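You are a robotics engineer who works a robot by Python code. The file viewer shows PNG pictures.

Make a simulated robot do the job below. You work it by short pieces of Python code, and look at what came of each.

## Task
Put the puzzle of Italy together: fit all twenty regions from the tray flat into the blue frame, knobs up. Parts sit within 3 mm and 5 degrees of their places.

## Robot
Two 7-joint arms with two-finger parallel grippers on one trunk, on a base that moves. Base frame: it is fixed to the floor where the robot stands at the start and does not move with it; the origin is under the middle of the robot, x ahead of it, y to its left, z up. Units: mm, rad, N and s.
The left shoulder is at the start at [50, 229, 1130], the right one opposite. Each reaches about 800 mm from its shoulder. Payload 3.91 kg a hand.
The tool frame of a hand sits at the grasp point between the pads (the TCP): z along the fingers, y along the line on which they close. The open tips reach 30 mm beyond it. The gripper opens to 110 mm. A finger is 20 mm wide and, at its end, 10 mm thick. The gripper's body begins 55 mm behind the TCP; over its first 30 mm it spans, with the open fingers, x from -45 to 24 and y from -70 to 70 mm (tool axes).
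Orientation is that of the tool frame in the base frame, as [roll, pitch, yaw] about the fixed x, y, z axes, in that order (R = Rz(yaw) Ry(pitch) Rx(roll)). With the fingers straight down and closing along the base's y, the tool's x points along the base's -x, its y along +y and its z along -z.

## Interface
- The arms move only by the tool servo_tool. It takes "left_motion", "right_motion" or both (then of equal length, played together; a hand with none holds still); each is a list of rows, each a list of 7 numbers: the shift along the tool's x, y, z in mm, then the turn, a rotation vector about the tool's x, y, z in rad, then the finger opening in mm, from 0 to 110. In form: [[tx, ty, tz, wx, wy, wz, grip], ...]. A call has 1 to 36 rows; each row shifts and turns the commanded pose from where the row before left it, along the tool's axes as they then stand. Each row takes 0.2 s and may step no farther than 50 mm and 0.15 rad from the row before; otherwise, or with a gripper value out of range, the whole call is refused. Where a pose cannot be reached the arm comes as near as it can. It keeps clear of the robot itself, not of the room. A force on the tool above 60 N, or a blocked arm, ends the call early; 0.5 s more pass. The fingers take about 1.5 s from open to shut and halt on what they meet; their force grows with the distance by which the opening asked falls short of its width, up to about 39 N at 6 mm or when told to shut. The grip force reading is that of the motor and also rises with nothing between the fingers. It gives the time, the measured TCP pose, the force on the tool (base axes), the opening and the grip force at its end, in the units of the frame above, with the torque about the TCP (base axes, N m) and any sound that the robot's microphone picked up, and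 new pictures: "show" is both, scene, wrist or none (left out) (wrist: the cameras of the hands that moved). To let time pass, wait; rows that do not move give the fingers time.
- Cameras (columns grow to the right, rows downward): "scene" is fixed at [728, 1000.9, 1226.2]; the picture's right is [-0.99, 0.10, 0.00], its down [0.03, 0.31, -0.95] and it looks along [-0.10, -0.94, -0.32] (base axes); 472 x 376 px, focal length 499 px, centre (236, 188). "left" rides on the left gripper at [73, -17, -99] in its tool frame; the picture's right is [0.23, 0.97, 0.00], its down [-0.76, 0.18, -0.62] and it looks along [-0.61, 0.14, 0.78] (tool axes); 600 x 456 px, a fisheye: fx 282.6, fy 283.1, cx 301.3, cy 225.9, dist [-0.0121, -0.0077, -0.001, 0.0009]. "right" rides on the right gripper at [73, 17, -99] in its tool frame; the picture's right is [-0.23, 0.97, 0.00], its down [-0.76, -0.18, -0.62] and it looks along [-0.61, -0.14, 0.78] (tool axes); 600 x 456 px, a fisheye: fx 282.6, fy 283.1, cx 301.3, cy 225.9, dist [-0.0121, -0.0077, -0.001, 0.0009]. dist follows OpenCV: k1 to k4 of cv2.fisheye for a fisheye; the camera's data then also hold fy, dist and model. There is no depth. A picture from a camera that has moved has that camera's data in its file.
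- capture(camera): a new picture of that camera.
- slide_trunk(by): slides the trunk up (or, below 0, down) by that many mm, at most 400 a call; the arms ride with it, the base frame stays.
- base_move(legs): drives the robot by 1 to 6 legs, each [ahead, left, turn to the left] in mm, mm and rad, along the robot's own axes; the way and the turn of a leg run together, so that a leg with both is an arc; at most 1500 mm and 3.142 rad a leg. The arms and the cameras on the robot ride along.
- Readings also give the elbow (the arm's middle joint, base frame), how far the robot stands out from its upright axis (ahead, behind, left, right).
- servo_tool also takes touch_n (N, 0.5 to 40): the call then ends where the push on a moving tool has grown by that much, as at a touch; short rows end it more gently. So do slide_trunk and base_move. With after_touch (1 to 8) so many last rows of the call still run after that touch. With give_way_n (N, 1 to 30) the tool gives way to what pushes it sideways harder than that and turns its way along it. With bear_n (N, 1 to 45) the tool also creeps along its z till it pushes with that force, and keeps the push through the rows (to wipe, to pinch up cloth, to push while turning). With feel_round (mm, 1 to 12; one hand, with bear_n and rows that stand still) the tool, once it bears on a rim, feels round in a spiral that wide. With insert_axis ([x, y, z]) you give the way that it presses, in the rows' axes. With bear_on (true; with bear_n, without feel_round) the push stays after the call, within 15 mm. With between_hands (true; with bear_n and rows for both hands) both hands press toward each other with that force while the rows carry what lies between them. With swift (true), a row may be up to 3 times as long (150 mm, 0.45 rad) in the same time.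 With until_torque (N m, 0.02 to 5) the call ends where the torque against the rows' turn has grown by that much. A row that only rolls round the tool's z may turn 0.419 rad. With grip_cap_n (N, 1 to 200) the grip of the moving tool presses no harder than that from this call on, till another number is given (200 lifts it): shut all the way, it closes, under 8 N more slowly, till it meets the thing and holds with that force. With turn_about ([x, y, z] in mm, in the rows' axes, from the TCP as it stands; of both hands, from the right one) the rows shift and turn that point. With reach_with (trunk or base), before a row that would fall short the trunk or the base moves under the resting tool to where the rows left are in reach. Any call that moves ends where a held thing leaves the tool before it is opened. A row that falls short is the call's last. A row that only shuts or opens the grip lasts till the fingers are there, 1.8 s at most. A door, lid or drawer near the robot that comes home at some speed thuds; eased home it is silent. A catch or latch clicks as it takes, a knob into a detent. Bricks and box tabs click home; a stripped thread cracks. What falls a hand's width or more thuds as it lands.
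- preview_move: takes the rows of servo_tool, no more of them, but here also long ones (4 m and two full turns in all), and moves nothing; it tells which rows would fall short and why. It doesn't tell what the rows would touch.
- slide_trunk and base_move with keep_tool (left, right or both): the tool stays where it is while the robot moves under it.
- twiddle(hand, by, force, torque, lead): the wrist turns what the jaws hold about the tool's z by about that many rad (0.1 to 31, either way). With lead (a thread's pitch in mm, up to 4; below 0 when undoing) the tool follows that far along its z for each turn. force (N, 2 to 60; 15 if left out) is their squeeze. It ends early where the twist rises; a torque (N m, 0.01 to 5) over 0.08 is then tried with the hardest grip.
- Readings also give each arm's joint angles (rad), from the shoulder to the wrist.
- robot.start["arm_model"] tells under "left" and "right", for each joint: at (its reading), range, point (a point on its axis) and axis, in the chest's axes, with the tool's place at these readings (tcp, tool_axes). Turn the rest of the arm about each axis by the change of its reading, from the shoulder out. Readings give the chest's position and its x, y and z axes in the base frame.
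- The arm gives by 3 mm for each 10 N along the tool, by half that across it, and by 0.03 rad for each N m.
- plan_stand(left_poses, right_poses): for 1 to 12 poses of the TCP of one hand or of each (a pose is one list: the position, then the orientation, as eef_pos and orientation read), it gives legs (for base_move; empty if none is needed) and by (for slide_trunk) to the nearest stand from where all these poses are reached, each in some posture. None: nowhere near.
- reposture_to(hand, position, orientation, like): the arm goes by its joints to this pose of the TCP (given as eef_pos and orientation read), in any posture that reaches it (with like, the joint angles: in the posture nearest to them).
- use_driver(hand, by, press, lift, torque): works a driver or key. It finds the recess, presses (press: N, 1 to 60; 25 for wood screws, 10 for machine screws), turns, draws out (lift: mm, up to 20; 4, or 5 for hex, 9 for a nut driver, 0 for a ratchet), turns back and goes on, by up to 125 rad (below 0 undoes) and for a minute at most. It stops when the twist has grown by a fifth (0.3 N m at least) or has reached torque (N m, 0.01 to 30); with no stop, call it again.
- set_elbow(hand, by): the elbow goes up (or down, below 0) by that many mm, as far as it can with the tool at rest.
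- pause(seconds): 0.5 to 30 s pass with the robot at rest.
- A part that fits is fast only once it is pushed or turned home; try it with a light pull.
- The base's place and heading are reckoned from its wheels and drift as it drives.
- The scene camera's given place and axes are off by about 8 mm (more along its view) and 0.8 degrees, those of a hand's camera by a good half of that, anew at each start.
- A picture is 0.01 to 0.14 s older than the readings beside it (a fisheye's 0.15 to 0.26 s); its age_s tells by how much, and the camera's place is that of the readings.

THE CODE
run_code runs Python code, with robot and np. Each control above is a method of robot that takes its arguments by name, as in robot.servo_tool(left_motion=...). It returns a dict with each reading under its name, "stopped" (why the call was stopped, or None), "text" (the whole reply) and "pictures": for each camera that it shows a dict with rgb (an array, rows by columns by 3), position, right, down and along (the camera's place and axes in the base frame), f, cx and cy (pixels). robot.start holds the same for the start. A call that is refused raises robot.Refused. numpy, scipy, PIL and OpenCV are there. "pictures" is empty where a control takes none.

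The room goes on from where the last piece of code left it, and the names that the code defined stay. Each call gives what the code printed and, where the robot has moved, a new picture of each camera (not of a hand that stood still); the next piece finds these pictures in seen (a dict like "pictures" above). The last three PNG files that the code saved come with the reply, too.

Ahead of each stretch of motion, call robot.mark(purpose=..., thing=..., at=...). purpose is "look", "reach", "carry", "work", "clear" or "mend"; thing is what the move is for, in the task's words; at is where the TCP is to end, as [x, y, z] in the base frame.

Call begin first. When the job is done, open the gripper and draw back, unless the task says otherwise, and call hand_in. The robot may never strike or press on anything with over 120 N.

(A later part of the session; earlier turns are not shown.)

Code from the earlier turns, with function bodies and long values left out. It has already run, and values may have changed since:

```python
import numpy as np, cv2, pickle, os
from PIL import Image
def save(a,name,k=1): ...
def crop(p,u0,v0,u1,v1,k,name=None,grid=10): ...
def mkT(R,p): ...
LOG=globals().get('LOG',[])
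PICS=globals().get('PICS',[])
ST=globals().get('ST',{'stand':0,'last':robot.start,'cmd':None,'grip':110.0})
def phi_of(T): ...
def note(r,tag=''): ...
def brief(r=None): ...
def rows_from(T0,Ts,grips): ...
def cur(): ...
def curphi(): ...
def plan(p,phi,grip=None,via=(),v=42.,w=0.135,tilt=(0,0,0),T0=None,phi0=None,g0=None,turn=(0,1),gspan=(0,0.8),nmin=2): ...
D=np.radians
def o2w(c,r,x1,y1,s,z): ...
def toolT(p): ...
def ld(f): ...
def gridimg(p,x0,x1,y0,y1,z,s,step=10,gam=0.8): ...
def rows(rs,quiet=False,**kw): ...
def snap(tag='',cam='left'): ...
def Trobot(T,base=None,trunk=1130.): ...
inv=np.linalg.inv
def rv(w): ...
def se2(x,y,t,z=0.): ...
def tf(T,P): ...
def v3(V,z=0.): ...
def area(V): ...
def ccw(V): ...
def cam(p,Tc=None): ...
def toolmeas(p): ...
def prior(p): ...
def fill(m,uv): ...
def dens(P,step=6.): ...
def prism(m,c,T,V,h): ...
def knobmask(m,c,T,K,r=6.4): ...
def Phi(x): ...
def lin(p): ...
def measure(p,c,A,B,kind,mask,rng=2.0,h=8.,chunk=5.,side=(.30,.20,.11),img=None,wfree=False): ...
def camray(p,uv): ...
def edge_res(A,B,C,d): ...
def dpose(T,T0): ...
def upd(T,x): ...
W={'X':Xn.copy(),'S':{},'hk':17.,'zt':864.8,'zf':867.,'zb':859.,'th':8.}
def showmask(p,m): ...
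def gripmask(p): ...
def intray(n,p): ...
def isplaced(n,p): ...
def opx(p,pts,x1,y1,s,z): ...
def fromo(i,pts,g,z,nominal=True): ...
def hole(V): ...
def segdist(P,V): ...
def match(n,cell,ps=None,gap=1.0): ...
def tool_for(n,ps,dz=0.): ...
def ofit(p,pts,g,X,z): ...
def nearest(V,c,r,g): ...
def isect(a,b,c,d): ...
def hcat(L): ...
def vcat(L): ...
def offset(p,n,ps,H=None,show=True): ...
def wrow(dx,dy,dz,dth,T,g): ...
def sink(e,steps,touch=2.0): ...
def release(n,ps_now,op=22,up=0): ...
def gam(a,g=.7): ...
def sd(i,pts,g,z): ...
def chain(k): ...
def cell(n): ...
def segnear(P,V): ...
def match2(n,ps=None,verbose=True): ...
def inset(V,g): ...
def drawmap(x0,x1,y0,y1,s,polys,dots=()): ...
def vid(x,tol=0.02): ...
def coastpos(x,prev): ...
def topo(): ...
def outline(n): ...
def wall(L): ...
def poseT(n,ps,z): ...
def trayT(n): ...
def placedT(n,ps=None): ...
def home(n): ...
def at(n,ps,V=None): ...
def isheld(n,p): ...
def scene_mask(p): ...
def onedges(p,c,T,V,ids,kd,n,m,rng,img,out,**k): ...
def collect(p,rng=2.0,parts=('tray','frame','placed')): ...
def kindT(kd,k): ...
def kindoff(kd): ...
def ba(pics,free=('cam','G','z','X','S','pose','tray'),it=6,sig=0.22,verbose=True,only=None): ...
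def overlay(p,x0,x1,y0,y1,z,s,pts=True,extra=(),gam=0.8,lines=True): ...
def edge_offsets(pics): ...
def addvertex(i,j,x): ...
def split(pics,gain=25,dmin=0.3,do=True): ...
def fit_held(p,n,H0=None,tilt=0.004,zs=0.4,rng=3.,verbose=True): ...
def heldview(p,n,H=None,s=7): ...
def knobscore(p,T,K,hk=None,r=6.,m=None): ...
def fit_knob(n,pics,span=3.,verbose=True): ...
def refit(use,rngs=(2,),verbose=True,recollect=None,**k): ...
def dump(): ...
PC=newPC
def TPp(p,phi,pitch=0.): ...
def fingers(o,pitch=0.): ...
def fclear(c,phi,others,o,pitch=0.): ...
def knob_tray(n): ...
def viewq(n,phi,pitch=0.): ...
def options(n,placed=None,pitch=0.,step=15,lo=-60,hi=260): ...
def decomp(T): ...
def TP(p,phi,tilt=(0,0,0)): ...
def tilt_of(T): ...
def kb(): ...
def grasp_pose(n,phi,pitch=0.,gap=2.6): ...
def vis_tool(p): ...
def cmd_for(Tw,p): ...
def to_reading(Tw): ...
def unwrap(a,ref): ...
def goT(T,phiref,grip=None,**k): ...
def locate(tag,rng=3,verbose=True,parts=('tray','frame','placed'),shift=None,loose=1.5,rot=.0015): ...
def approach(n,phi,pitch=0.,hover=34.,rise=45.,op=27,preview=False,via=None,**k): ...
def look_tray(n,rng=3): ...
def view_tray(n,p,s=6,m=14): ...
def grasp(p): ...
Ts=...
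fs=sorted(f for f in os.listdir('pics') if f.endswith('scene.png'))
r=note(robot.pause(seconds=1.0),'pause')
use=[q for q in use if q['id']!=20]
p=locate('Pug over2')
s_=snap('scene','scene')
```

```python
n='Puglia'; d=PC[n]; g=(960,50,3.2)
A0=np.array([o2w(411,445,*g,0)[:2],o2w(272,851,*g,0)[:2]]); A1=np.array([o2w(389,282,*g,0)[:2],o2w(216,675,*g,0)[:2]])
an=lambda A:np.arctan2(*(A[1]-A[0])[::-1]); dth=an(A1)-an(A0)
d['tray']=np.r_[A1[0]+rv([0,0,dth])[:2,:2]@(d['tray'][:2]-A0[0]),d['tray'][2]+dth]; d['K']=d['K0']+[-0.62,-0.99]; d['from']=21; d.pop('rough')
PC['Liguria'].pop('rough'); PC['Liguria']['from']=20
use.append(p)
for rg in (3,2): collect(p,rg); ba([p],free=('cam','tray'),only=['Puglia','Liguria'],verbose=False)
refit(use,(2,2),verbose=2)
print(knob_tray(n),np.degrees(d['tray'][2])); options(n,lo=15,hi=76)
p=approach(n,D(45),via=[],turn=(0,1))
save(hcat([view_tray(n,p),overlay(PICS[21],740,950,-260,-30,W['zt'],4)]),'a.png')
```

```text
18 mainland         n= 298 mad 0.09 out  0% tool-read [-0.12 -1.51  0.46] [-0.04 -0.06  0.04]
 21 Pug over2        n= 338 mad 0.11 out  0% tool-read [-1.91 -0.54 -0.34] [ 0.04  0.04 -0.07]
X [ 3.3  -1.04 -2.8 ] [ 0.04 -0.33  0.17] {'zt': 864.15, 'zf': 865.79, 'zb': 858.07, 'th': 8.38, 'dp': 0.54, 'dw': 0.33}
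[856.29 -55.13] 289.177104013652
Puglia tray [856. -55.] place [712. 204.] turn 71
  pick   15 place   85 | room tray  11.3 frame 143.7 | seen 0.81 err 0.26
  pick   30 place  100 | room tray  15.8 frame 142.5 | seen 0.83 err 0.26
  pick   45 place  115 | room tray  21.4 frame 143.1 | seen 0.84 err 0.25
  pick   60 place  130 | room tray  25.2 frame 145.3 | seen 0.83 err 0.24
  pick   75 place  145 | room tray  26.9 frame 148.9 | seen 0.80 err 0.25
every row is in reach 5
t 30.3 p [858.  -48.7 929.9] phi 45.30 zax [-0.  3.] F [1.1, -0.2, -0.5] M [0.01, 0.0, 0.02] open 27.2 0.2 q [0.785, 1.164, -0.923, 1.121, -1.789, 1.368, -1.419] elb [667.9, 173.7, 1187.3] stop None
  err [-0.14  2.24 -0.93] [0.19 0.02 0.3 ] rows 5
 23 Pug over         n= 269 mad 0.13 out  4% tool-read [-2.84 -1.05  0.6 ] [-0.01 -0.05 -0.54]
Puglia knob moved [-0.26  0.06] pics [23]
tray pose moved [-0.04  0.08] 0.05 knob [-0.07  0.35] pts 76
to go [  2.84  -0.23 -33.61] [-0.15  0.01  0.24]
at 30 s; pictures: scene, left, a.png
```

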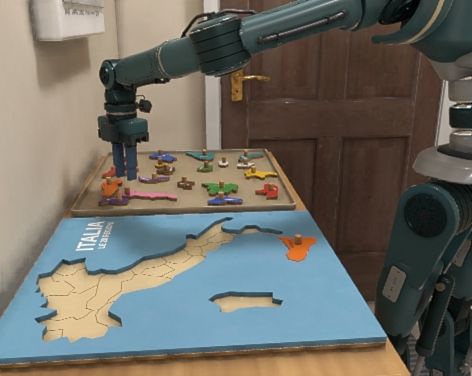

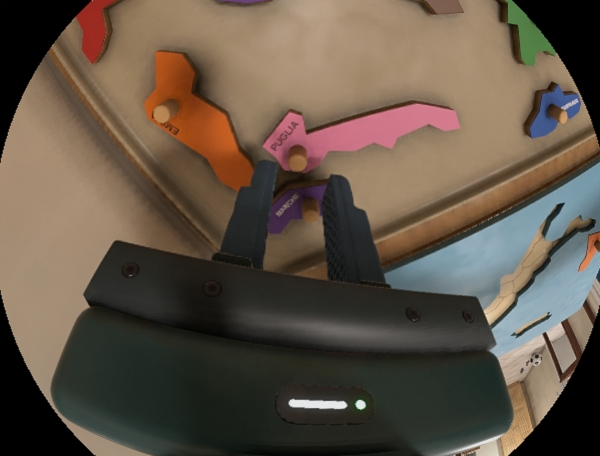

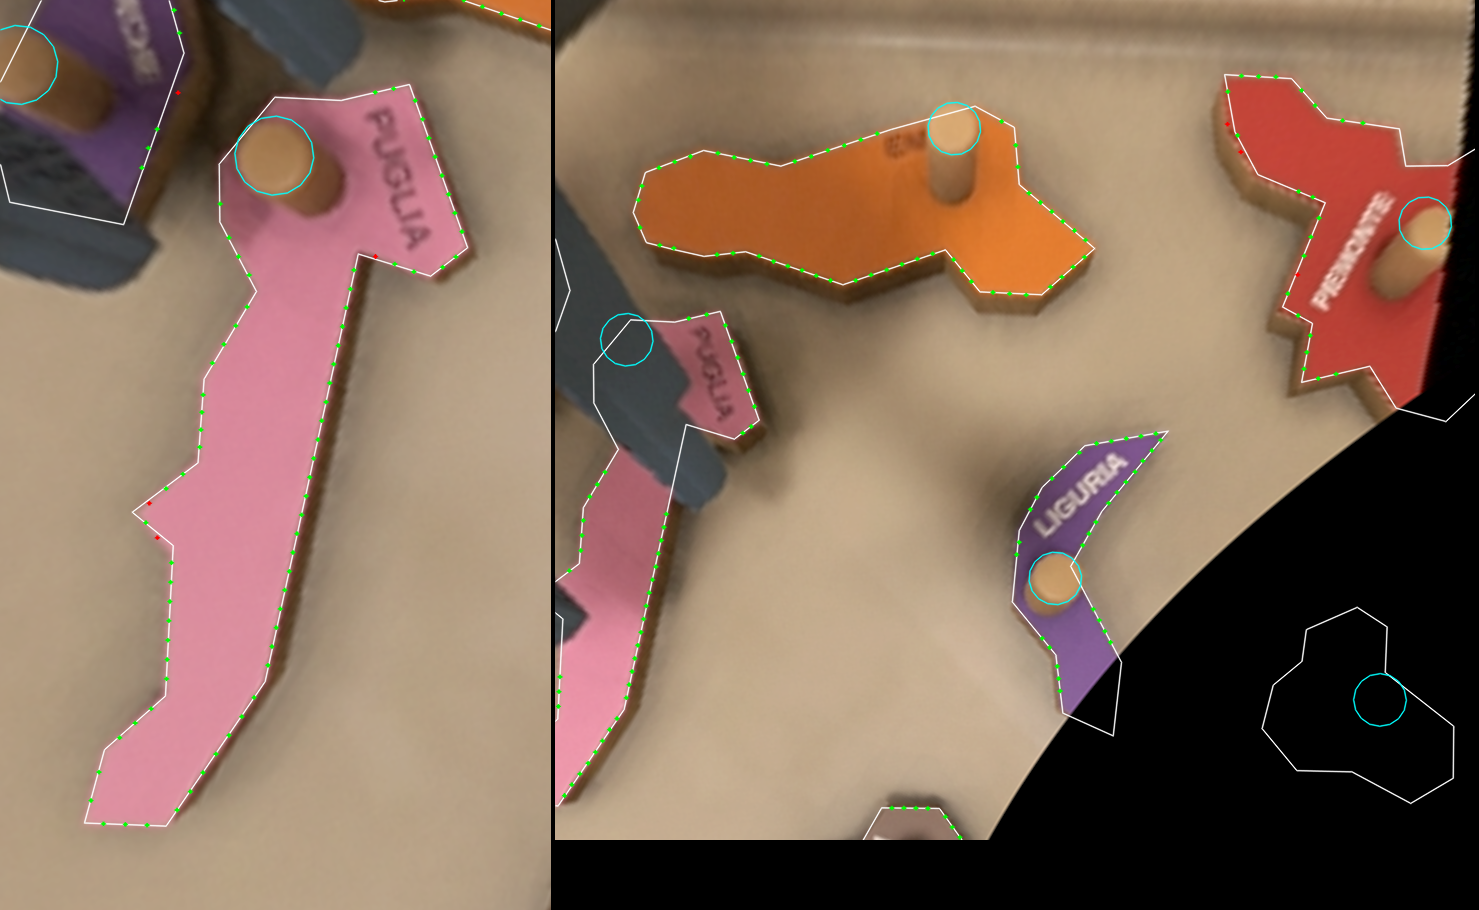

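```python
def show_tool(p): T=vis_tool(p); print(p['id'],T[:3,3].round(2),'phi %.2f'%np.degrees(phi_of(T)),np.degrees(tilt_of(T))[:2].round(2),'read',p['T'][:3,3],'%.2f'%np.degrees(phi_of(p['T'])),toolT(p)[:3,3].round(1),'%.2f'%np.degrees(phi_of(toolT(p))),p['q'],round(p['age_s'],2))
show_tool(p)
for k in range(3):
    note(robot.pause(seconds=0.5),'pause'); q=locate('Pug over',verbose=False,rot=.005); show_tool(q)
print(cur()[:3,3])
```

```text
23 [855.23 -50.36 930.44] phi 44.76 [-0.1  -0.11] read [858.  -48.7 929.9] 45.30 [858.2 -50.  929.7] 45.28 [0.785, 1.164, -0.923, 1.121, -1.789, 1.368, -1.419] 0.2
24 [855.46 -50.12 930.41] phi 45.25 [-0.16 -0.12] read [857.9 -49.1 930. ] 45.30 [858.1 -50.4 929.8] 45.29 [0.785, 1.164, -0.923, 1.121, -1.789, 1.368, -1.417] 0.2
25 [855.38 -50.16 930.33] phi 45.24 [-0.16 -0.11] read [857.8 -49.1 929.9] 45.30 [858.  -50.4 929.7] 45.28 [0.785, 1.164, -0.923, 1.121, -1.789, 1.368, -1.417] 0.21
26 [855.38 -50.11 930.33] phi 45.24 [-0.15 -0.12] read [857.8 -49.  929.9] 45.30 [858.1 -50.3 929.7] 45.29 [0.785, 1.164, -0.923, 1.121, -1.789, 1.368, -1.417] 0.19
[858.14 -50.94 930.83]
at 32 s; pictures: scene
```

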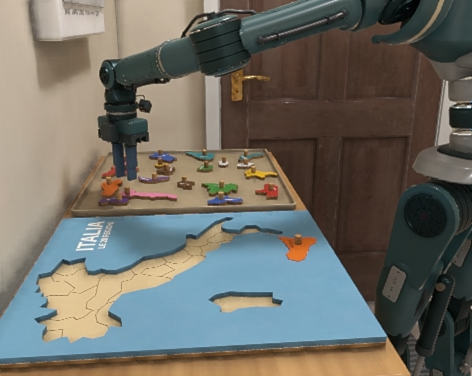

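```python
pk=open('pk.py').read()
pk=pk.replace("    p=snap(tag); p['Tc']=prior(p)\n    if shift","    if wait: note(robot.pause(seconds=0.5),'pause')\n    p=snap(tag); p['Tc']=prior(p)\n    if shift").replace("loose=1.5,rot=.0015):","loose=2.,rot=.002,wait=True):")
pk=pk.replace("q=locate(n[:3]+' grip',shift=p['pres'][:3])","q=locate(n[:3]+' grip',shift=p['pres'][:3],wait=False)").replace("    PC[n]['H']=inv(prior(dict(p,T=pose(),stand=ST['stand']))) @ trayT(n)\n","")
pk=pk.replace("a=dict(via=via,turn","a=dict(via=via,still=1,turn")
open('pk.py','w').write(pk); exec(pk)
use=[a for a in use if a['id']!=23]; p=PICS[26]; use.append(p)
refit(use,(2,),verbose=2,recollect=[p]); split(use)
refit(use,(2,),verbose=1)
fit_knob('Puglia',[p],span=1)
q=grasp(p); save(heldview(q,'Puglia',s=6),'a.png')
```

```text
21 Pug over2        n= 338 mad 0.10 out  0% tool-read [-1.65 -0.42 -0.35] [ 0.01  0.03 -0.06]
 26 Pug over         n= 268 mad 0.08 out  0% tool-read [-2.21 -0.32  0.43] [ 0.04  0.06 -0.04]
X [ 3.46 -0.9  -2.83] [ 0.03 -0.34  0.16] {'zt': 864.15, 'zf': 865.77, 'zb': 858.04, 'th': 8.4, 'dp': 0.54, 'dw': 0.32}
 26 Pug over         n= 266 mad 0.09 out  0% tool-read [-2.18 -0.3   0.4 ] [ 0.04  0.07 -0.03]
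X [ 3.4  -0.88 -2.82] [ 0.04 -0.33  0.16] {'zt': 864.15, 'zf': 865.76, 'zb': 858.03, 'th': 8.42, 'dp': 0.55, 'dw': 0.32}
Puglia knob moved [-0.02 -0.08] pics [26]
t 34.1 p [861.1 -49.2 898.4] phi 44.90 zax [-3.  3.] F [-0.2, 0.0, 0.1] M [0.0, 0.0, 0.0] open 27.2 0.1 q [0.763, 1.107, -0.937, 1.023, -1.799, 1.306, -1.471] elb [666.1, 161.2, 1172.4] stop None
  err [0.49 2.31 0.97] [0.31 0.22 0.16] rows 9
t 35.0 p [861.1 -49.1 898.4] phi 44.90 zax [-3.  3.] F [0.6, 0.0, 0.9] M [0.0, -0.02, -0.03] open 10.4 39.3 q [0.763, 1.107, -0.937, 1.023, -1.799, 1.307, -1.471] elb [666.1, 161.2, 1172.4] stop None
 27 Pug grip         n= 142 mad 0.12 out  2% tool-read [-2.48 -0.79  0.16] [-0.01  0.01 -0.06]
held n=105 mad 0.11 d [ 0.31  0.26 -0.03] [-0.   -0.03 -0.1 ] sd [0.06 0.06 0.16] [0.12 0.14 0.06]
knob in tool [ 1.37 -0.04  1.3 ]
at 35 s; pictures: scene, left, a.png
```

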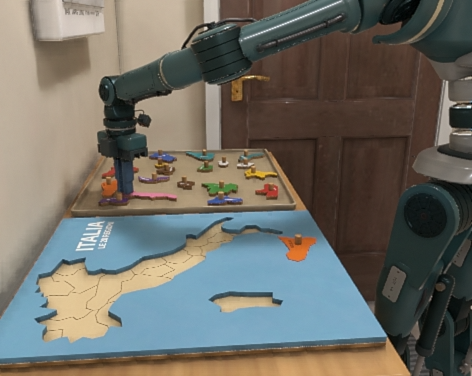

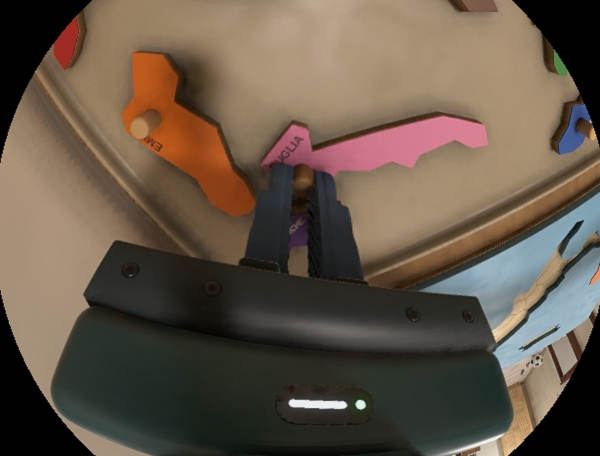

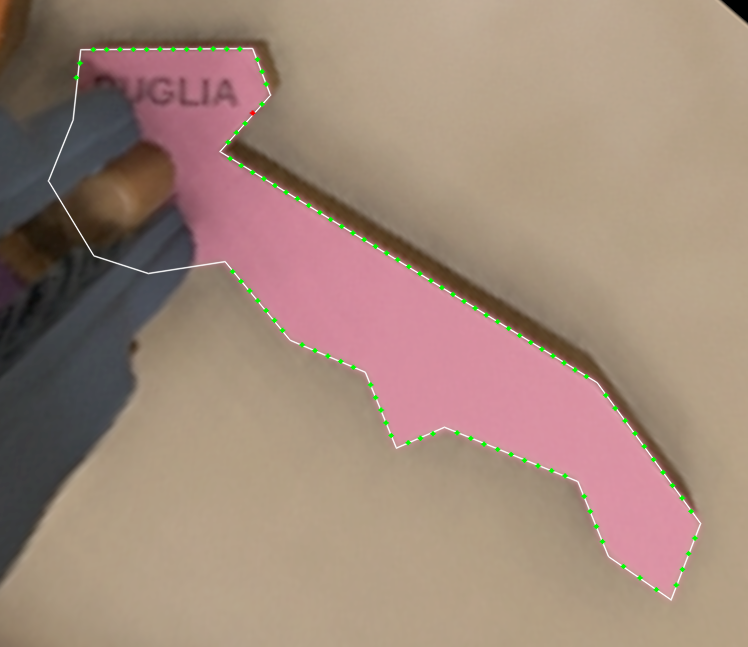

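```python
cr=r'''
def knobs_now(skip=None):
    return np.array([knob_tray(k) if k not in ST['placed'] else tf(placedT(k),v3(PC[k]['K']))[0,:2] for k in PC if k!=skip])
def safe(Ts,n,T0):
    S=se2(*W['S'].get(ST['stand'],(0,0,0))); Kn=knobs_now(n); V=v3(outline(n),-W['th']); worst=(99,)
    Ts=[T0]+list(Ts)
    for a,(A,B) in enumerate(zip(Ts[:-1],Ts[1:])):
        for f in (.33,.66,1):
            T=upd(A,dpose(B,A)*f); P=tf(S@T@W['X']@PC[n]['H'],V); g=P[:,2].min()-(W['zt']+17); d=(-segdist(Kn,ccw(P[:,:2]))).min()-6
            if max(d,g)<worst[0]: worst=(round(max(d,g),1),a,round(d,1),round(g,1))
    return worst
def tool_for(n,ps,dz=0.):
    T=placedT(n,ps); T[2,3]+=dz; return T@inv(PC[n]['H'])@inv(W['X'])
def frame_bias():
    L=[q['pres'][:3] for q in use if q['stand']==ST['stand'] and q['Tc'][1,3]>80 and 'pres' in q][-3:]
    return np.mean(L,0) if L else np.zeros(3)
def carry(ps=None,h=18.,top=985.,preview=False,lifted=False,**k):
    J=ST['job']; n=J['n']; ps=home(n) if ps is None else ps; J['ps']=ps; rot=J.get('rot',(-PC[n]['tray'][2]+np.pi)%(2*np.pi)-np.pi); J['phi2']=J['phi']+rot
    Tw=tool_for(n,ps,h); Tw[:3,3]-=frame_bias(); T=to_reading(Tw); p0=cur()[:3,3]; p1=T[:3,3]
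    via=([] if lifted else [[p0[0],p0[1],top-20],[p0[0],p0[1],top]])+[[p1[0],p1[1],top],[p1[0],p1[1],top-20]]
    a=dict(via=via,turn=(0 if lifted else .14,.88)); a.update(k); ph=unwrap(phi_of(T),J['phi2'])
    Ts,_=plan(p1,ph,0,tilt=tilt_of(T),**a); sf=safe(Ts,n,cur()); txt,nr=goT(T,ph,0,preview=True,still=1,**a); print(txt,nr,'clear of knobs',sf,'top z %.0f'%max(t[2,3] for t in Ts))
    if preview or not txt.startswith('every') or sf[0]<1.5: return None
    robot.mark(purpose='carry',thing=n,at=[float(v) for v in p1-[0,0,h]])
    goT(T,ph,0,still=1,**a); return look_frame(rng=4,shift=frame_bias())
def worst(n,e):
    P=dens(outline(n),2.); d=np.roll(P,-1,0)-P; nn=np.c_[d[:,1],-d[:,0]]/np.linalg.norm(d,axis=1)[:,None]; r=P-PC[n]['K0']
    return np.abs(nn@e[:2]+e[2]*(r[:,0]*nn[:,1]-r[:,1]*nn[:,0])).max()
def offset(p,n,ps,H=None,show=True):
    Tp=p['Tc']@(PC[n]['H'] if H is None else H); k=tf(Tp,v3(PC[n]['K0']))[0]; th=np.arctan2(Tp[1,0],Tp[0,0]); dt=(ps[2]-th+np.pi)%(2*np.pi)-np.pi
    e=np.array([ps[0]-k[0],ps[1]-k[1],dt,k[2]-W['zb']-W['th']]); z=tf(Tp,v3(outline(n)))[:,2]-W['zb']-W['th']
    if show: print('to add: dx %.2f dy %.2f dth %.2f deg, height %.2f (%.1f..%.1f), worst edge %.2f'%(e[0],e[1],np.degrees(dt),e[3],z.min(),z.max(),worst(n,e)))
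    return e
def look_frame(rng=3,shift=None,tag='over',wait=True,keep=True):
    J=ST['job']; n=J['n']; p=locate(n[:3]+' '+tag,rng,shift=shift if shift is not None else use[-1]['pres'][:3],wait=wait)
    if keep: use.append(p)
    e1=offset(p,n,J['ps']); H2=fit_held(p,n); e2=offset(p,n,J['ps'],H2); p['H']=H2; p['e']=(e1+e2)/2; p['e1']=e1; p['e2']=e2; return p
def view_place(p,s=6,m=16,lines=True):
    n=ST['job']['n']; V=outline(n); Tp=p['Tc']@p['H']
    return overlay(p,V[:,0].min()-m,V[:,0].max()+m,V[:,1].min()-m,V[:,1].max()+m,W['zf'],s,extra=[(tf(Tp,v3(V)),(255,255,0))],lines=lines)
def moveby(e,dz,n):
    """shift the held piece by e (about its reference point) and dz"""
    S=se2(*W['S'].get(ST['stand'],(0,0,0))); T=cur(); c=tf(T@W['X']@PC[n]['H'],v3(PC[n]['K0']))[0]; d=S[:3,:3].T@np.array([e[0],e[1],dz])
    return mkT(np.eye(3),c+d)@se2(0,0,e[2])@mkT(np.eye(3),-c)@T
def lower(p,h=10.3,e=None,gain=1.):
    n=ST['job']['n']; e=(p['e'] if e is None else e).copy(); e[:3]*=gain; T=moveby(e,h-e[3],n)
    goT(T,curphi(),0,v=4.,still=1,quiet=True); return look_frame(tag='low')
def insert(p,e=None,touch=2.0,over=1.5):
    n=ST['job']['n']; e=(p['e'] if e is None else e).copy(); T0=cur(); tot=e[3]+over; steps=[.8,1,1,1.2,1.2]; rest=tot-sum(steps); k=max(0,int(round((rest-3)/1.7))); steps+=[(rest-3)/max(k,1)]*k+[1,1,1]
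    Ts=[moveby(e,-z,n) for z in np.cumsum(steps)]; r=rows(rows_from(T0,Ts,[0]*len(Ts)),touch_n=touch)
    return look_frame(tag='in')
'''
open('cr.py','w').write(cr); exec(cr)
p=carry()
save(view_place(p),'a.png')
```

```text
every row is in reach 15 clear of knobs (np.float64(17.2), 1, np.float64(17.2), np.float64(8.7)) top z 974
t 38.2 p [709.3 211.5 919.4] phi 115.54 zax [-4. -2.] F [0.0, 0.2, -0.4] M [0.06, -0.02, -0.01] open 10.4 38.7 q [0.454, 1.991, -1.532, 1.92, -1.412, 0.496, -0.232] elb [608.6, 312.7, 1373.6] stop None
  err [1.87 2.28 1.36] [-0.07  0.03 -0.13] rows 15
 28 Pug over         n= 319 mad 0.15 out  2% tool-read [-3.34 -3.31 -0.14] [ 0.02  0.08 -0.1 ]
to add: dx 2.29 dy -0.09 dth 0.23 deg, height 19.00 (19.0..19.1), worst edge 2.50
held n=105 mad 0.14 d [0.04 0.03 0.03] [-0.07 -0.2  -0.05] sd [0.07 0.07 0.2 ] [0.15 0.18 0.07]
to add: dx 2.25 dy -0.12 dth 0.28 deg, height 19.03 (19.0..19.1), worst edge 2.55
at 39 s; pictures: scene, left, a.png
```

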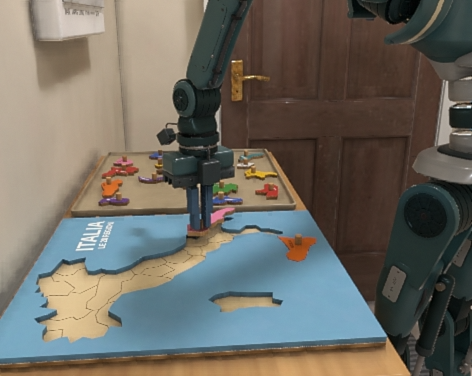

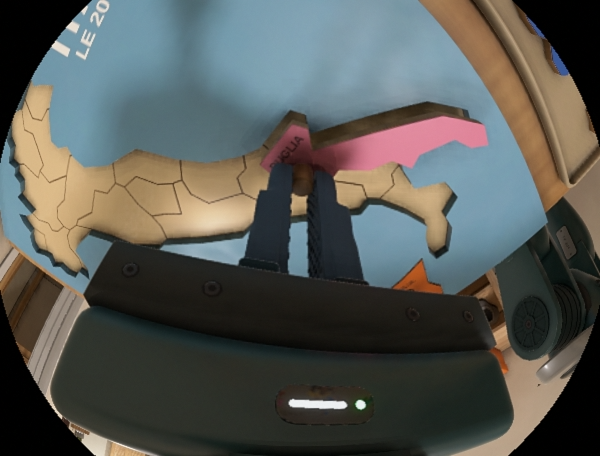

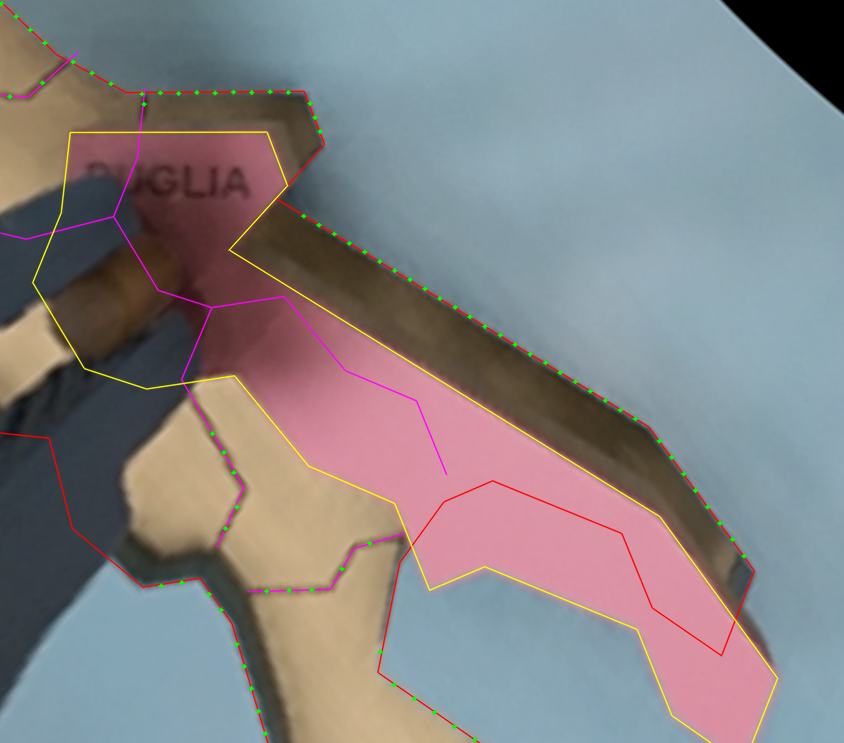

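```python
def rebase():
    """after a refit: take the knob's place in the grip and the held pose anew from the gripping pictures"""
    n=ST['job']['n']
    if ST.get('held'):
        q=PICS[PC[n]['gp']]; PC[n]['H']=fit_held(q,n,inv(q['Tc'])@trayT(n),zs=.25,tilt=.003)
    H=fit_held(PICS[11],'Sicilia',inv(PICS[11]['Tc'])@trayT('Sicilia'),verbose=False); W['kcam']=tf(H,v3(PC['Sicilia']['K']))[0]
def reeval(p):
    J=ST['job']; n=J['n']; e1=offset(p,n,J['ps']); H2=fit_held(p,n); e2=offset(p,n,J['ps'],H2); p['H']=H2; p['e']=(e1+e2)/2; p['e1']=e1; p['e2']=e2
refit(use,(2,),recollect=[p],verbose=False); 
if split(use): pass
refit(use,(2,)); rebase(); print(kb()); reeval(p)
p=lower(p); save(view_place(p),'a.png')
```

```text
3 after drive      n= 126 mad 0.19 out  3% tool-read [ 2.24 -2.19 -0.68] [ 0.05 -0.18  0.14]
  6 tray A           n= 296 mad 0.14 out  0% tool-read [-1.    0.84 -1.18] [-0.27 -0.14 -0.19]
  7 sic hover        n= 342 mad 0.09 out  0% tool-read [ 0.85 -0.81  3.58] [ 0.47 -0.05 -0.34]
  9 sic touch        n= 288 mad 0.07 out  0% tool-read [ 0.42  0.08 -0.28] [0.04 0.01 0.  ]
 11 sic grip         n= 295 mad 0.08 out  0% tool-read [0.41 0.05 0.44] [-0.02  0.    0.  ]
 12 sic lifted       n= 314 mad 0.12 out  0% tool-read [ 0.82  0.41 -0.8 ] [-0.01 -0.04 -0.01]
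 13 frame A          n= 242 mad 0.13 out  1% tool-read [ 0.65 -0.51 -0.9 ] [-0.08  0.04  0.11]
 14 sic way          n= 268 mad 0.10 out  0% tool-read [ 1.81 -0.57 -0.31] [-0.02 -0.04 -0.04]
 15 sic hover        n= 204 mad 0.08 out  0% tool-read [ 1.01 -0.43 -0.02] [-0.02  0.04  0.02]
 16 sic low          n= 175 mad 0.08 out  0% tool-read [ 0.59 -0.39  0.05] [ 0.03 -0.01  0.05]
 17 sic in           n= 162 mad 0.10 out  1% tool-read [ 2.04 -0.96  0.79] [ 0.   -0.03 -0.03]
 18 mainland         n= 298 mad 0.10 out  1% tool-read [ 0.62 -1.61  0.38] [-0.08 -0.06  0.07]
 21 Pug over2        n= 338 mad 0.10 out  1% tool-read [-1.15 -0.4  -0.34] [ 0.02  0.02 -0.05]
 26 Pug over         n= 269 mad 0.08 out  0% tool-read [-1.69 -0.29  0.4 ] [ 0.04  0.07 -0.02]
 27 Pug grip         n= 142 mad 0.10 out  1% tool-read [-1.98 -0.8   0.16] [-0.    0.01 -0.04]
 28 Pug over         n= 319 mad 0.11 out  0% tool-read [-2.68 -2.62 -0.11] [ 0.02  0.08 -0.07]
X [ 3.45 -0.13 -2.7 ] [ 0.04 -0.33  0.17] {'zt': 864.14, 'zf': 865.74, 'zb': 857.99, 'th': 8.35, 'dp': 0.56, 'dw': 0.31}
held n=105 mad 0.11 d [0.35 0.26 0.02] [-0.01 -0.05 -0.09] sd [0.06 0.06 0.16] [0.12 0.14 0.06]
[ 4.79 -0.89 32.55]
to add: dx 2.22 dy -0.14 dth 0.22 deg, height 19.19 (19.2..19.3), worst edge 2.44
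held n=104 mad 0.14 d [0.05 0.02 0.06] [-0.07 -0.23 -0.06] sd [0.07 0.07 0.2 ] [0.15 0.18 0.06]
to add: dx 2.17 dy -0.16 dth 0.28 deg, height 19.25 (19.1..19.3), worst edge 2.49
 29 Pug low          n= 256 mad 0.10 out  0% tool-read [-2.01 -2.46  0.19] [ 0.04  0.02 -0.02]
to add: dx 0.28 dy 0.29 dth -0.30 deg, height 10.22 (10.2..10.3), worst edge 0.61
held n=104 mad 0.15 d [0.07 0.05 0.05] [-0.11 -0.17 -0.05] sd [0.07 0.07 0.21] [0.15 0.18 0.06]
to add: dx 0.21 dy 0.24 dth -0.25 deg, height 10.27 (10.3..10.3), worst edge 0.53
at 40 s; pictures: scene, left, a.png
```

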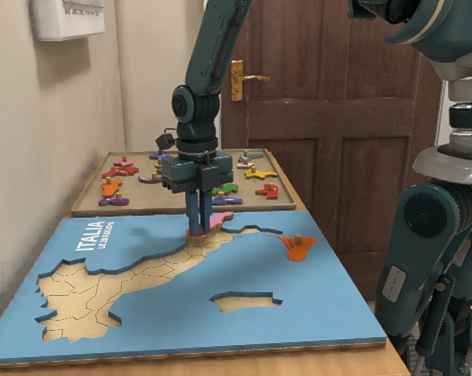

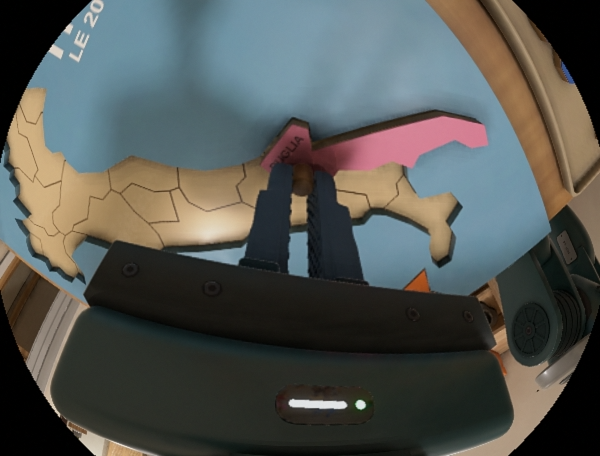

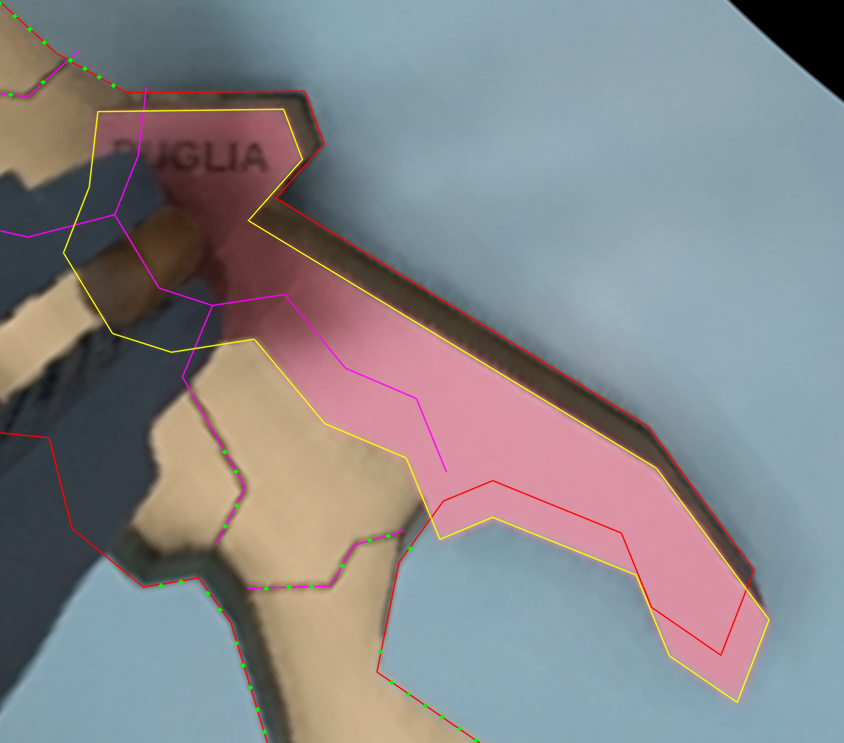

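```python
tied=open('tied.py').read()
tied=tied.replace("if 'G' in free: alloc(('G',),G['V'].size)","if 'G' in free: alloc(('G',),G['V'].size); alloc(('sim',),4)")
tied=tied.replace("if k[0]=='G': pri(c0,(G['V']-G['V0']).ravel(),2.5)","""if k[0]=='G':
                Q=(G['V0']-G['V0'].mean(0))/100; Bm=np.stack([np.c_[Q[:,0]*0+1,Q[:,0]*0],np.c_[Q[:,0]*0,Q[:,0]*0+1],Q,np.c_[-Q[:,1],Q[:,0]]],2).reshape(-1,4)
                put(nr+np.arange(len(Bm))[:,None],idx[('sim',)]+np.arange(4),-Bm/2.5); pri(c0,(G['V']-G['V0']).ravel(),2.5)""")
tied=tied.replace("elif k[0]=='G': G['V']=G['V']+x[c0:c0+G['V'].size].reshape(-1,2)","""elif k[0]=='G': G['V']=G['V']+x[c0:c0+G['V'].size].reshape(-1,2)
            elif k[0]=='sim':
                G['V0']=G['V0']+(Bm@x[c0:c0+4]).reshape(-1,2); G['simstep']=x[c0:c0+4]""")
tied=tied.replace("    if verbose:\n        for p in (pics if","""    if ('G',) in idx:
        A_=np.c_[Vstart,np.ones(len(Vstart))]; M_=np.linalg.lstsq(A_,G['V'],rcond=None)[0]
        for k,d in PC.items():
            d['K']=np.r_[d['K'],1]@M_
            if ('T',k) not in idx: dK=np.r_[d['K0'],1]@M_-d['K0']; d['tray']=d['tray']-np.r_[rv([0,0,d['tray'][2]])[:2,:2]@dK,0]
    if verbose:
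        for p in (pics if""")
tied=tied.replace("    GG={}; st=","    Vstart=G['V'].copy(); GG={}; st=").replace("np.array([2,2,.06]))","np.array([4,4,.1]))").replace("elif k[0] in('zf','zb'): pri(c0,0.,3.)","elif k[0] in('zf','zb'): pri(c0,0.,10.)")
open('tied.py','w').write(tied); exec(tied); exec(open('pk.py').read()); exec(open('cr.py').read())
refit(use,(2,2),recollect=[p],it=8); rebase(); print(kb()); reeval(p)
def balance(n,e):
    """keep the turn, shift so that the worst edge is least"""
    from scipy.optimize import minimize
    s=minimize(lambda t:worst(n,np.r_[e[:2]-t,e[2]])+0.05*np.linalg.norm(e[:2]-t),e[:2],method='Nelder-Mead',options=dict(initial_simplex=[e[:2],e[:2]+[.2,0],e[:2]+[0,.2]])); print('shift only',s.x.round(2),'leaves %.2f'%worst(n,np.r_[e[:2]-s.x,e[2]])); return np.r_[s.x,0,e[3]]
e=balance('Puglia',p['e'])
```

```text
3 after drive      n= 126 mad 0.20 out  3% tool-read [ 0.4  -1.12 -0.44] [ 0.07 -0.17  0.15]
  6 tray A           n= 296 mad 0.14 out  0% tool-read [-2.09  1.62 -1.03] [-0.25 -0.14 -0.18]
  7 sic hover        n= 342 mad 0.10 out  0% tool-read [ 0.16 -0.58  3.54] [ 0.48 -0.04 -0.33]
  9 sic touch        n= 288 mad 0.07 out  0% tool-read [-0.27  0.31 -0.4 ] [0.05 0.02 0.01]
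 11 sic grip         n= 295 mad 0.08 out  0% tool-read [-0.29  0.28  0.32] [-0.02  0.01  0.01]
 12 sic lifted       n= 314 mad 0.12 out  0% tool-read [ 0.14  0.61 -0.71] [-0.   -0.03 -0.  ]
 13 frame A          n= 242 mad 0.13 out  1% tool-read [-0.16 -0.24 -0.74] [-0.08  0.05  0.11]
 14 sic way          n= 268 mad 0.10 out  0% tool-read [ 1.04 -0.47 -0.25] [-0.02 -0.03 -0.03]
 15 sic hover        n= 204 mad 0.08 out  0% tool-read [ 0.37 -0.39 -0.06] [-0.02  0.05  0.03]
 16 sic low          n= 175 mad 0.08 out  0% tool-read [-0.04 -0.36 -0.01] [ 0.03 -0.01  0.05]
 17 sic in           n= 162 mad 0.10 out  1% tool-read [ 1.4  -0.92  0.72] [-0.   -0.03 -0.02]
 18 mainland         n= 298 mad 0.11 out  1% tool-read [ 0.22 -0.65  0.63] [-0.08 -0.06  0.07]
 21 Pug over2        n= 338 mad 0.10 out  1% tool-read [-0.03  0.09 -0.39] [ 0.03  0.01 -0.05]
 26 Pug over         n= 269 mad 0.08 out  0% tool-read [-0.52  0.39  0.36] [ 0.04  0.06 -0.03]
 27 Pug grip         n= 142 mad 0.10 out  1% tool-read [-0.82 -0.1   0.07] [-0.01  0.01 -0.05]
 28 Pug over         n= 319 mad 0.09 out  0% tool-read [-0.98 -0.07 -0.15] [ 0.03  0.08 -0.07]
 29 Pug low          n= 261 mad 0.08 out  0% tool-read [-0.32  0.14  0.14] [ 0.03  0.01 -0.02]
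X [ 2.38  1.49 -2.99] [ 0.03 -0.33 -0.04] {'zt': 864.13, 'zf': 865.72, 'zb': 857.97, 'th': 8.35, 'dp': 0.58, 'dw': 0.3}
held n=104 mad 0.10 d [0.34 0.26 0.02] [-0.01 -0.04 -0.09] sd [0.06 0.06 0.16] [0.12 0.14 0.06]
[ 3.66  1.04 32.46]
to add: dx 0.26 dy 0.26 dth -0.31 deg, height 10.27 (10.2..10.3), worst edge 0.62
held n=104 mad 0.14 d [0.07 0.05 0.04] [-0.11 -0.17 -0.04] sd [0.07 0.07 0.21] [0.15 0.18 0.06]
to add: dx 0.20 dy 0.21 dth -0.27 deg, height 10.32 (10.3..10.4), worst edge 0.54
shift only [0.  0.4] leaves 0.29
at 40 s; pictures: none, as the robot has not moved
```

```python
p=insert(p,e); save(hcat([view_place(p,lines=False),view_place(p)]),'a.png')
```

```text
t 42.9 p [711.1 210.4 900.4] phi 116.00 zax [-4. -1.] F [0.1, -0.6, -0.5] M [-0.01, 0.01, 0.01] open 10.4 38.7 q [0.435, 1.936, -1.543, 1.878, -1.438, 0.468, -0.199] elb [612.6, 305.6, 1358.3] stop stopped in row 10 (left hand): the force on the tool changed by as much as was asked; the commanded pose now lies on the row's line, as far along as the tool got
 30 Pug in           n= 243 mad 0.08 out  1% tool-read [-1.26  0.74  0.38] [ 0.04  0.08 -0.02]
to add: dx 0.23 dy 0.46 dth -0.30 deg, height 0.53 (0.5..0.6), worst edge 0.79
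held n=60 mad 0.26 d [-0.07  0.37 -0.27] [-0.45 -0.12 -0.02] sd [0.08 0.1  0.22] [0.17 0.2  0.09]
to add: dx 0.31 dy 0.10 dth -0.28 deg, height 0.27 (0.2..0.9), worst edge 0.39
at 43 s; pictures: scene, left, a.png
```

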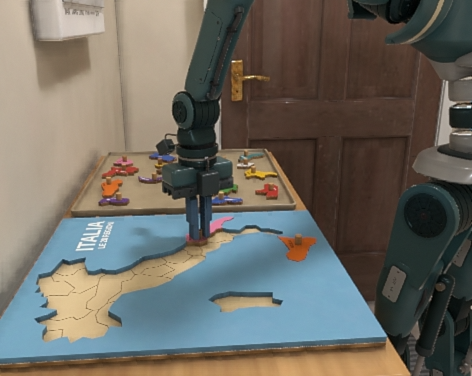

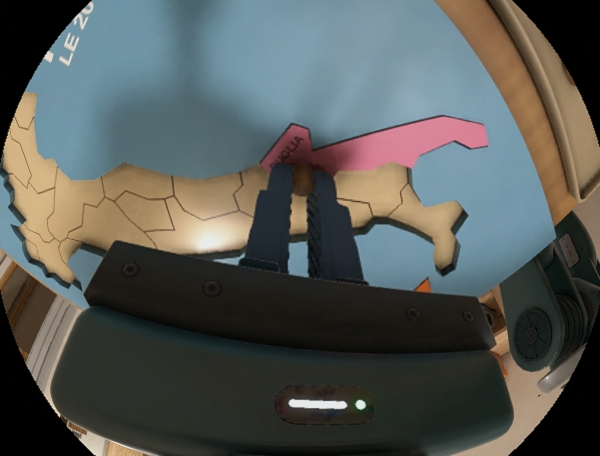

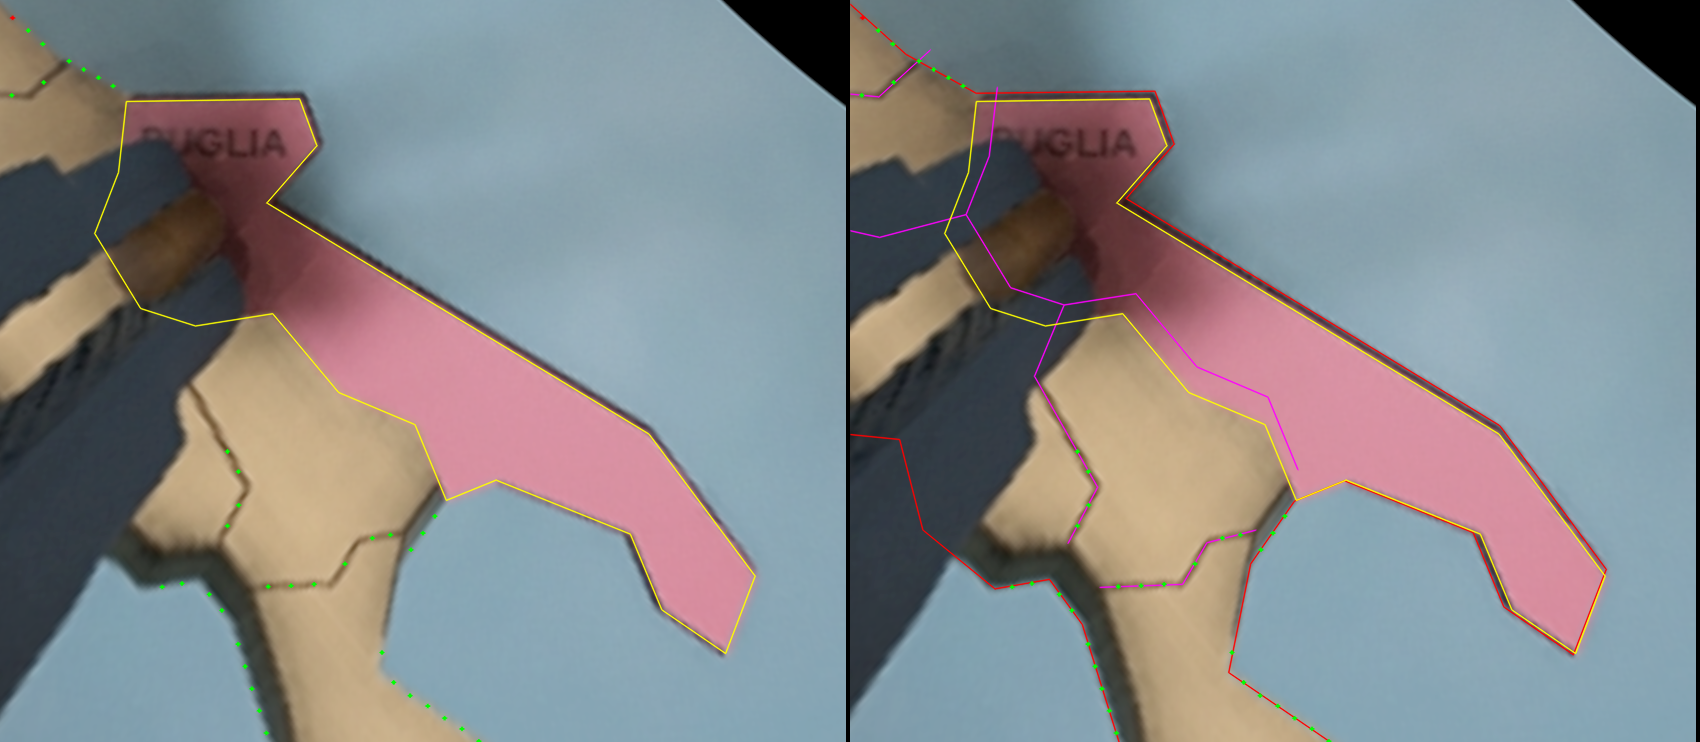

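```python
lg=r'''
def letgo(p,op=18,up=32.,op2=27):
    J=ST['job']; n=J['n']; T=cur(); robot.mark(purpose='clear',thing=n,at=[float(v) for v in T[:3,3]+[0,0,up]])
    Ts=[mkT(T[:3,:3],T[:3,3]+[0,0,z]) for z in (0,0,5,16,27,up,up)]; rs=rows_from(T,Ts,[op,op,op,op,(op+op2)/2,op2,op2]); rs[0][:6]=[0.]*6; rs[1][:6]=[0.]*6
    r=rows(rs,quiet=True); PC[n]['pose']=J['ps']-p['e2'][:3]; PC[n]['since']=len(PICS); ST['held']=None; ST['placed'].append(n)
    q=locate(n[:3]+' left',shift=p['pres'][:3],verbose=False); use.append(q)
    for rg in (2.5,2): collect(q,rg); ba([q],free=('cam','pose'),only=[n],verbose=rg==2)
    e=home(n)-PC[n]['pose']; print(n,'lies off by',(-e[:2]).round(2),'%.2f deg'%np.degrees(-e[2]),'worst edge %.2f'%worst(n,e),'pts',sum(o[1]==n for o in q['obs']),r['stopped']); dump(); return q
def view_cell(n,p,s=6,m=16,**k):
    V=outline(n); return overlay(p,V[:,0].min()-m,V[:,0].max()+m,V[:,1].min()-m,V[:,1].max()+m,W['zf'],s,**k)
'''
open('lg.py','w').write(lg); exec(lg)
q=letgo(p); save(hcat([view_cell('Puglia',q,lines=False,pts=False),view_cell('Puglia',q)]),'a.png')
options('Campania',lo=-30,hi=200)
```

```text
31 Pug left         n= 427 mad 0.12 out  1% tool-read [-0.45  0.57  0.26] [-0.    0.05 -0.05]
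Puglia lies off by [-0.42 -0.27] 0.24 deg worst edge 0.55 pts 76 None
Campania tray [656.   7.] place [691. 231.] turn 42
  pick  -30 place   11 | room tray  45.4 frame   3.4 | seen 0.57 err 0.60
  pick  -15 place   26 | room tray  46.5 frame   5.1 | seen 0.53 err 0.71
  pick    0 place   41 | room tray  47.2 frame   5.8 | seen 0.52 err 0.81
  pick   15 place   56 | room tray  45.5 frame   4.5 | seen 0.52 err 0.66
  pick   30 place   71 | room tray  46.3 frame   3.6 | seen 0.53 err 0.57
  pick   45 place   86 | room tray  49.4 frame   7.0 | seen 0.57 err 0.53
  pick   60 place  101 | room tray  54.4 frame  11.5 | seen 0.56 err 0.50
  pick   75 place  116 | room tray  59.7 frame  14.5 | seen 0.58 err 0.41
  pick   90 place  131 | room tray  60.7 frame  16.5 | seen 0.63 err 0.31
  pick  105 place  146 | room tray  56.1 frame  13.8 | seen 0.59 err 0.31
  pick  120 place  161 | room tray  50.7 frame  10.4 | seen 0.44 err 0.68
  pick  135 place  176 | room tray  47.0 frame   5.7 | seen 0.44 err 0.50
  pick  150 place  191 | room tray  45.4 frame   3.4 | seen 0.36 err 1.17
  pick  165 place  206 | room tray  46.5 frame   5.1 | seen 0.37 err 1.04
  pick  180 place  221 | room tray  47.2 frame   5.8 | seen 0.38 err 0.73
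  pick  195 place  236 | room tray  45.5 frame   4.5 | seen 0.36 err 1.40
at 46 s; pictures: scene, left, a.png
```

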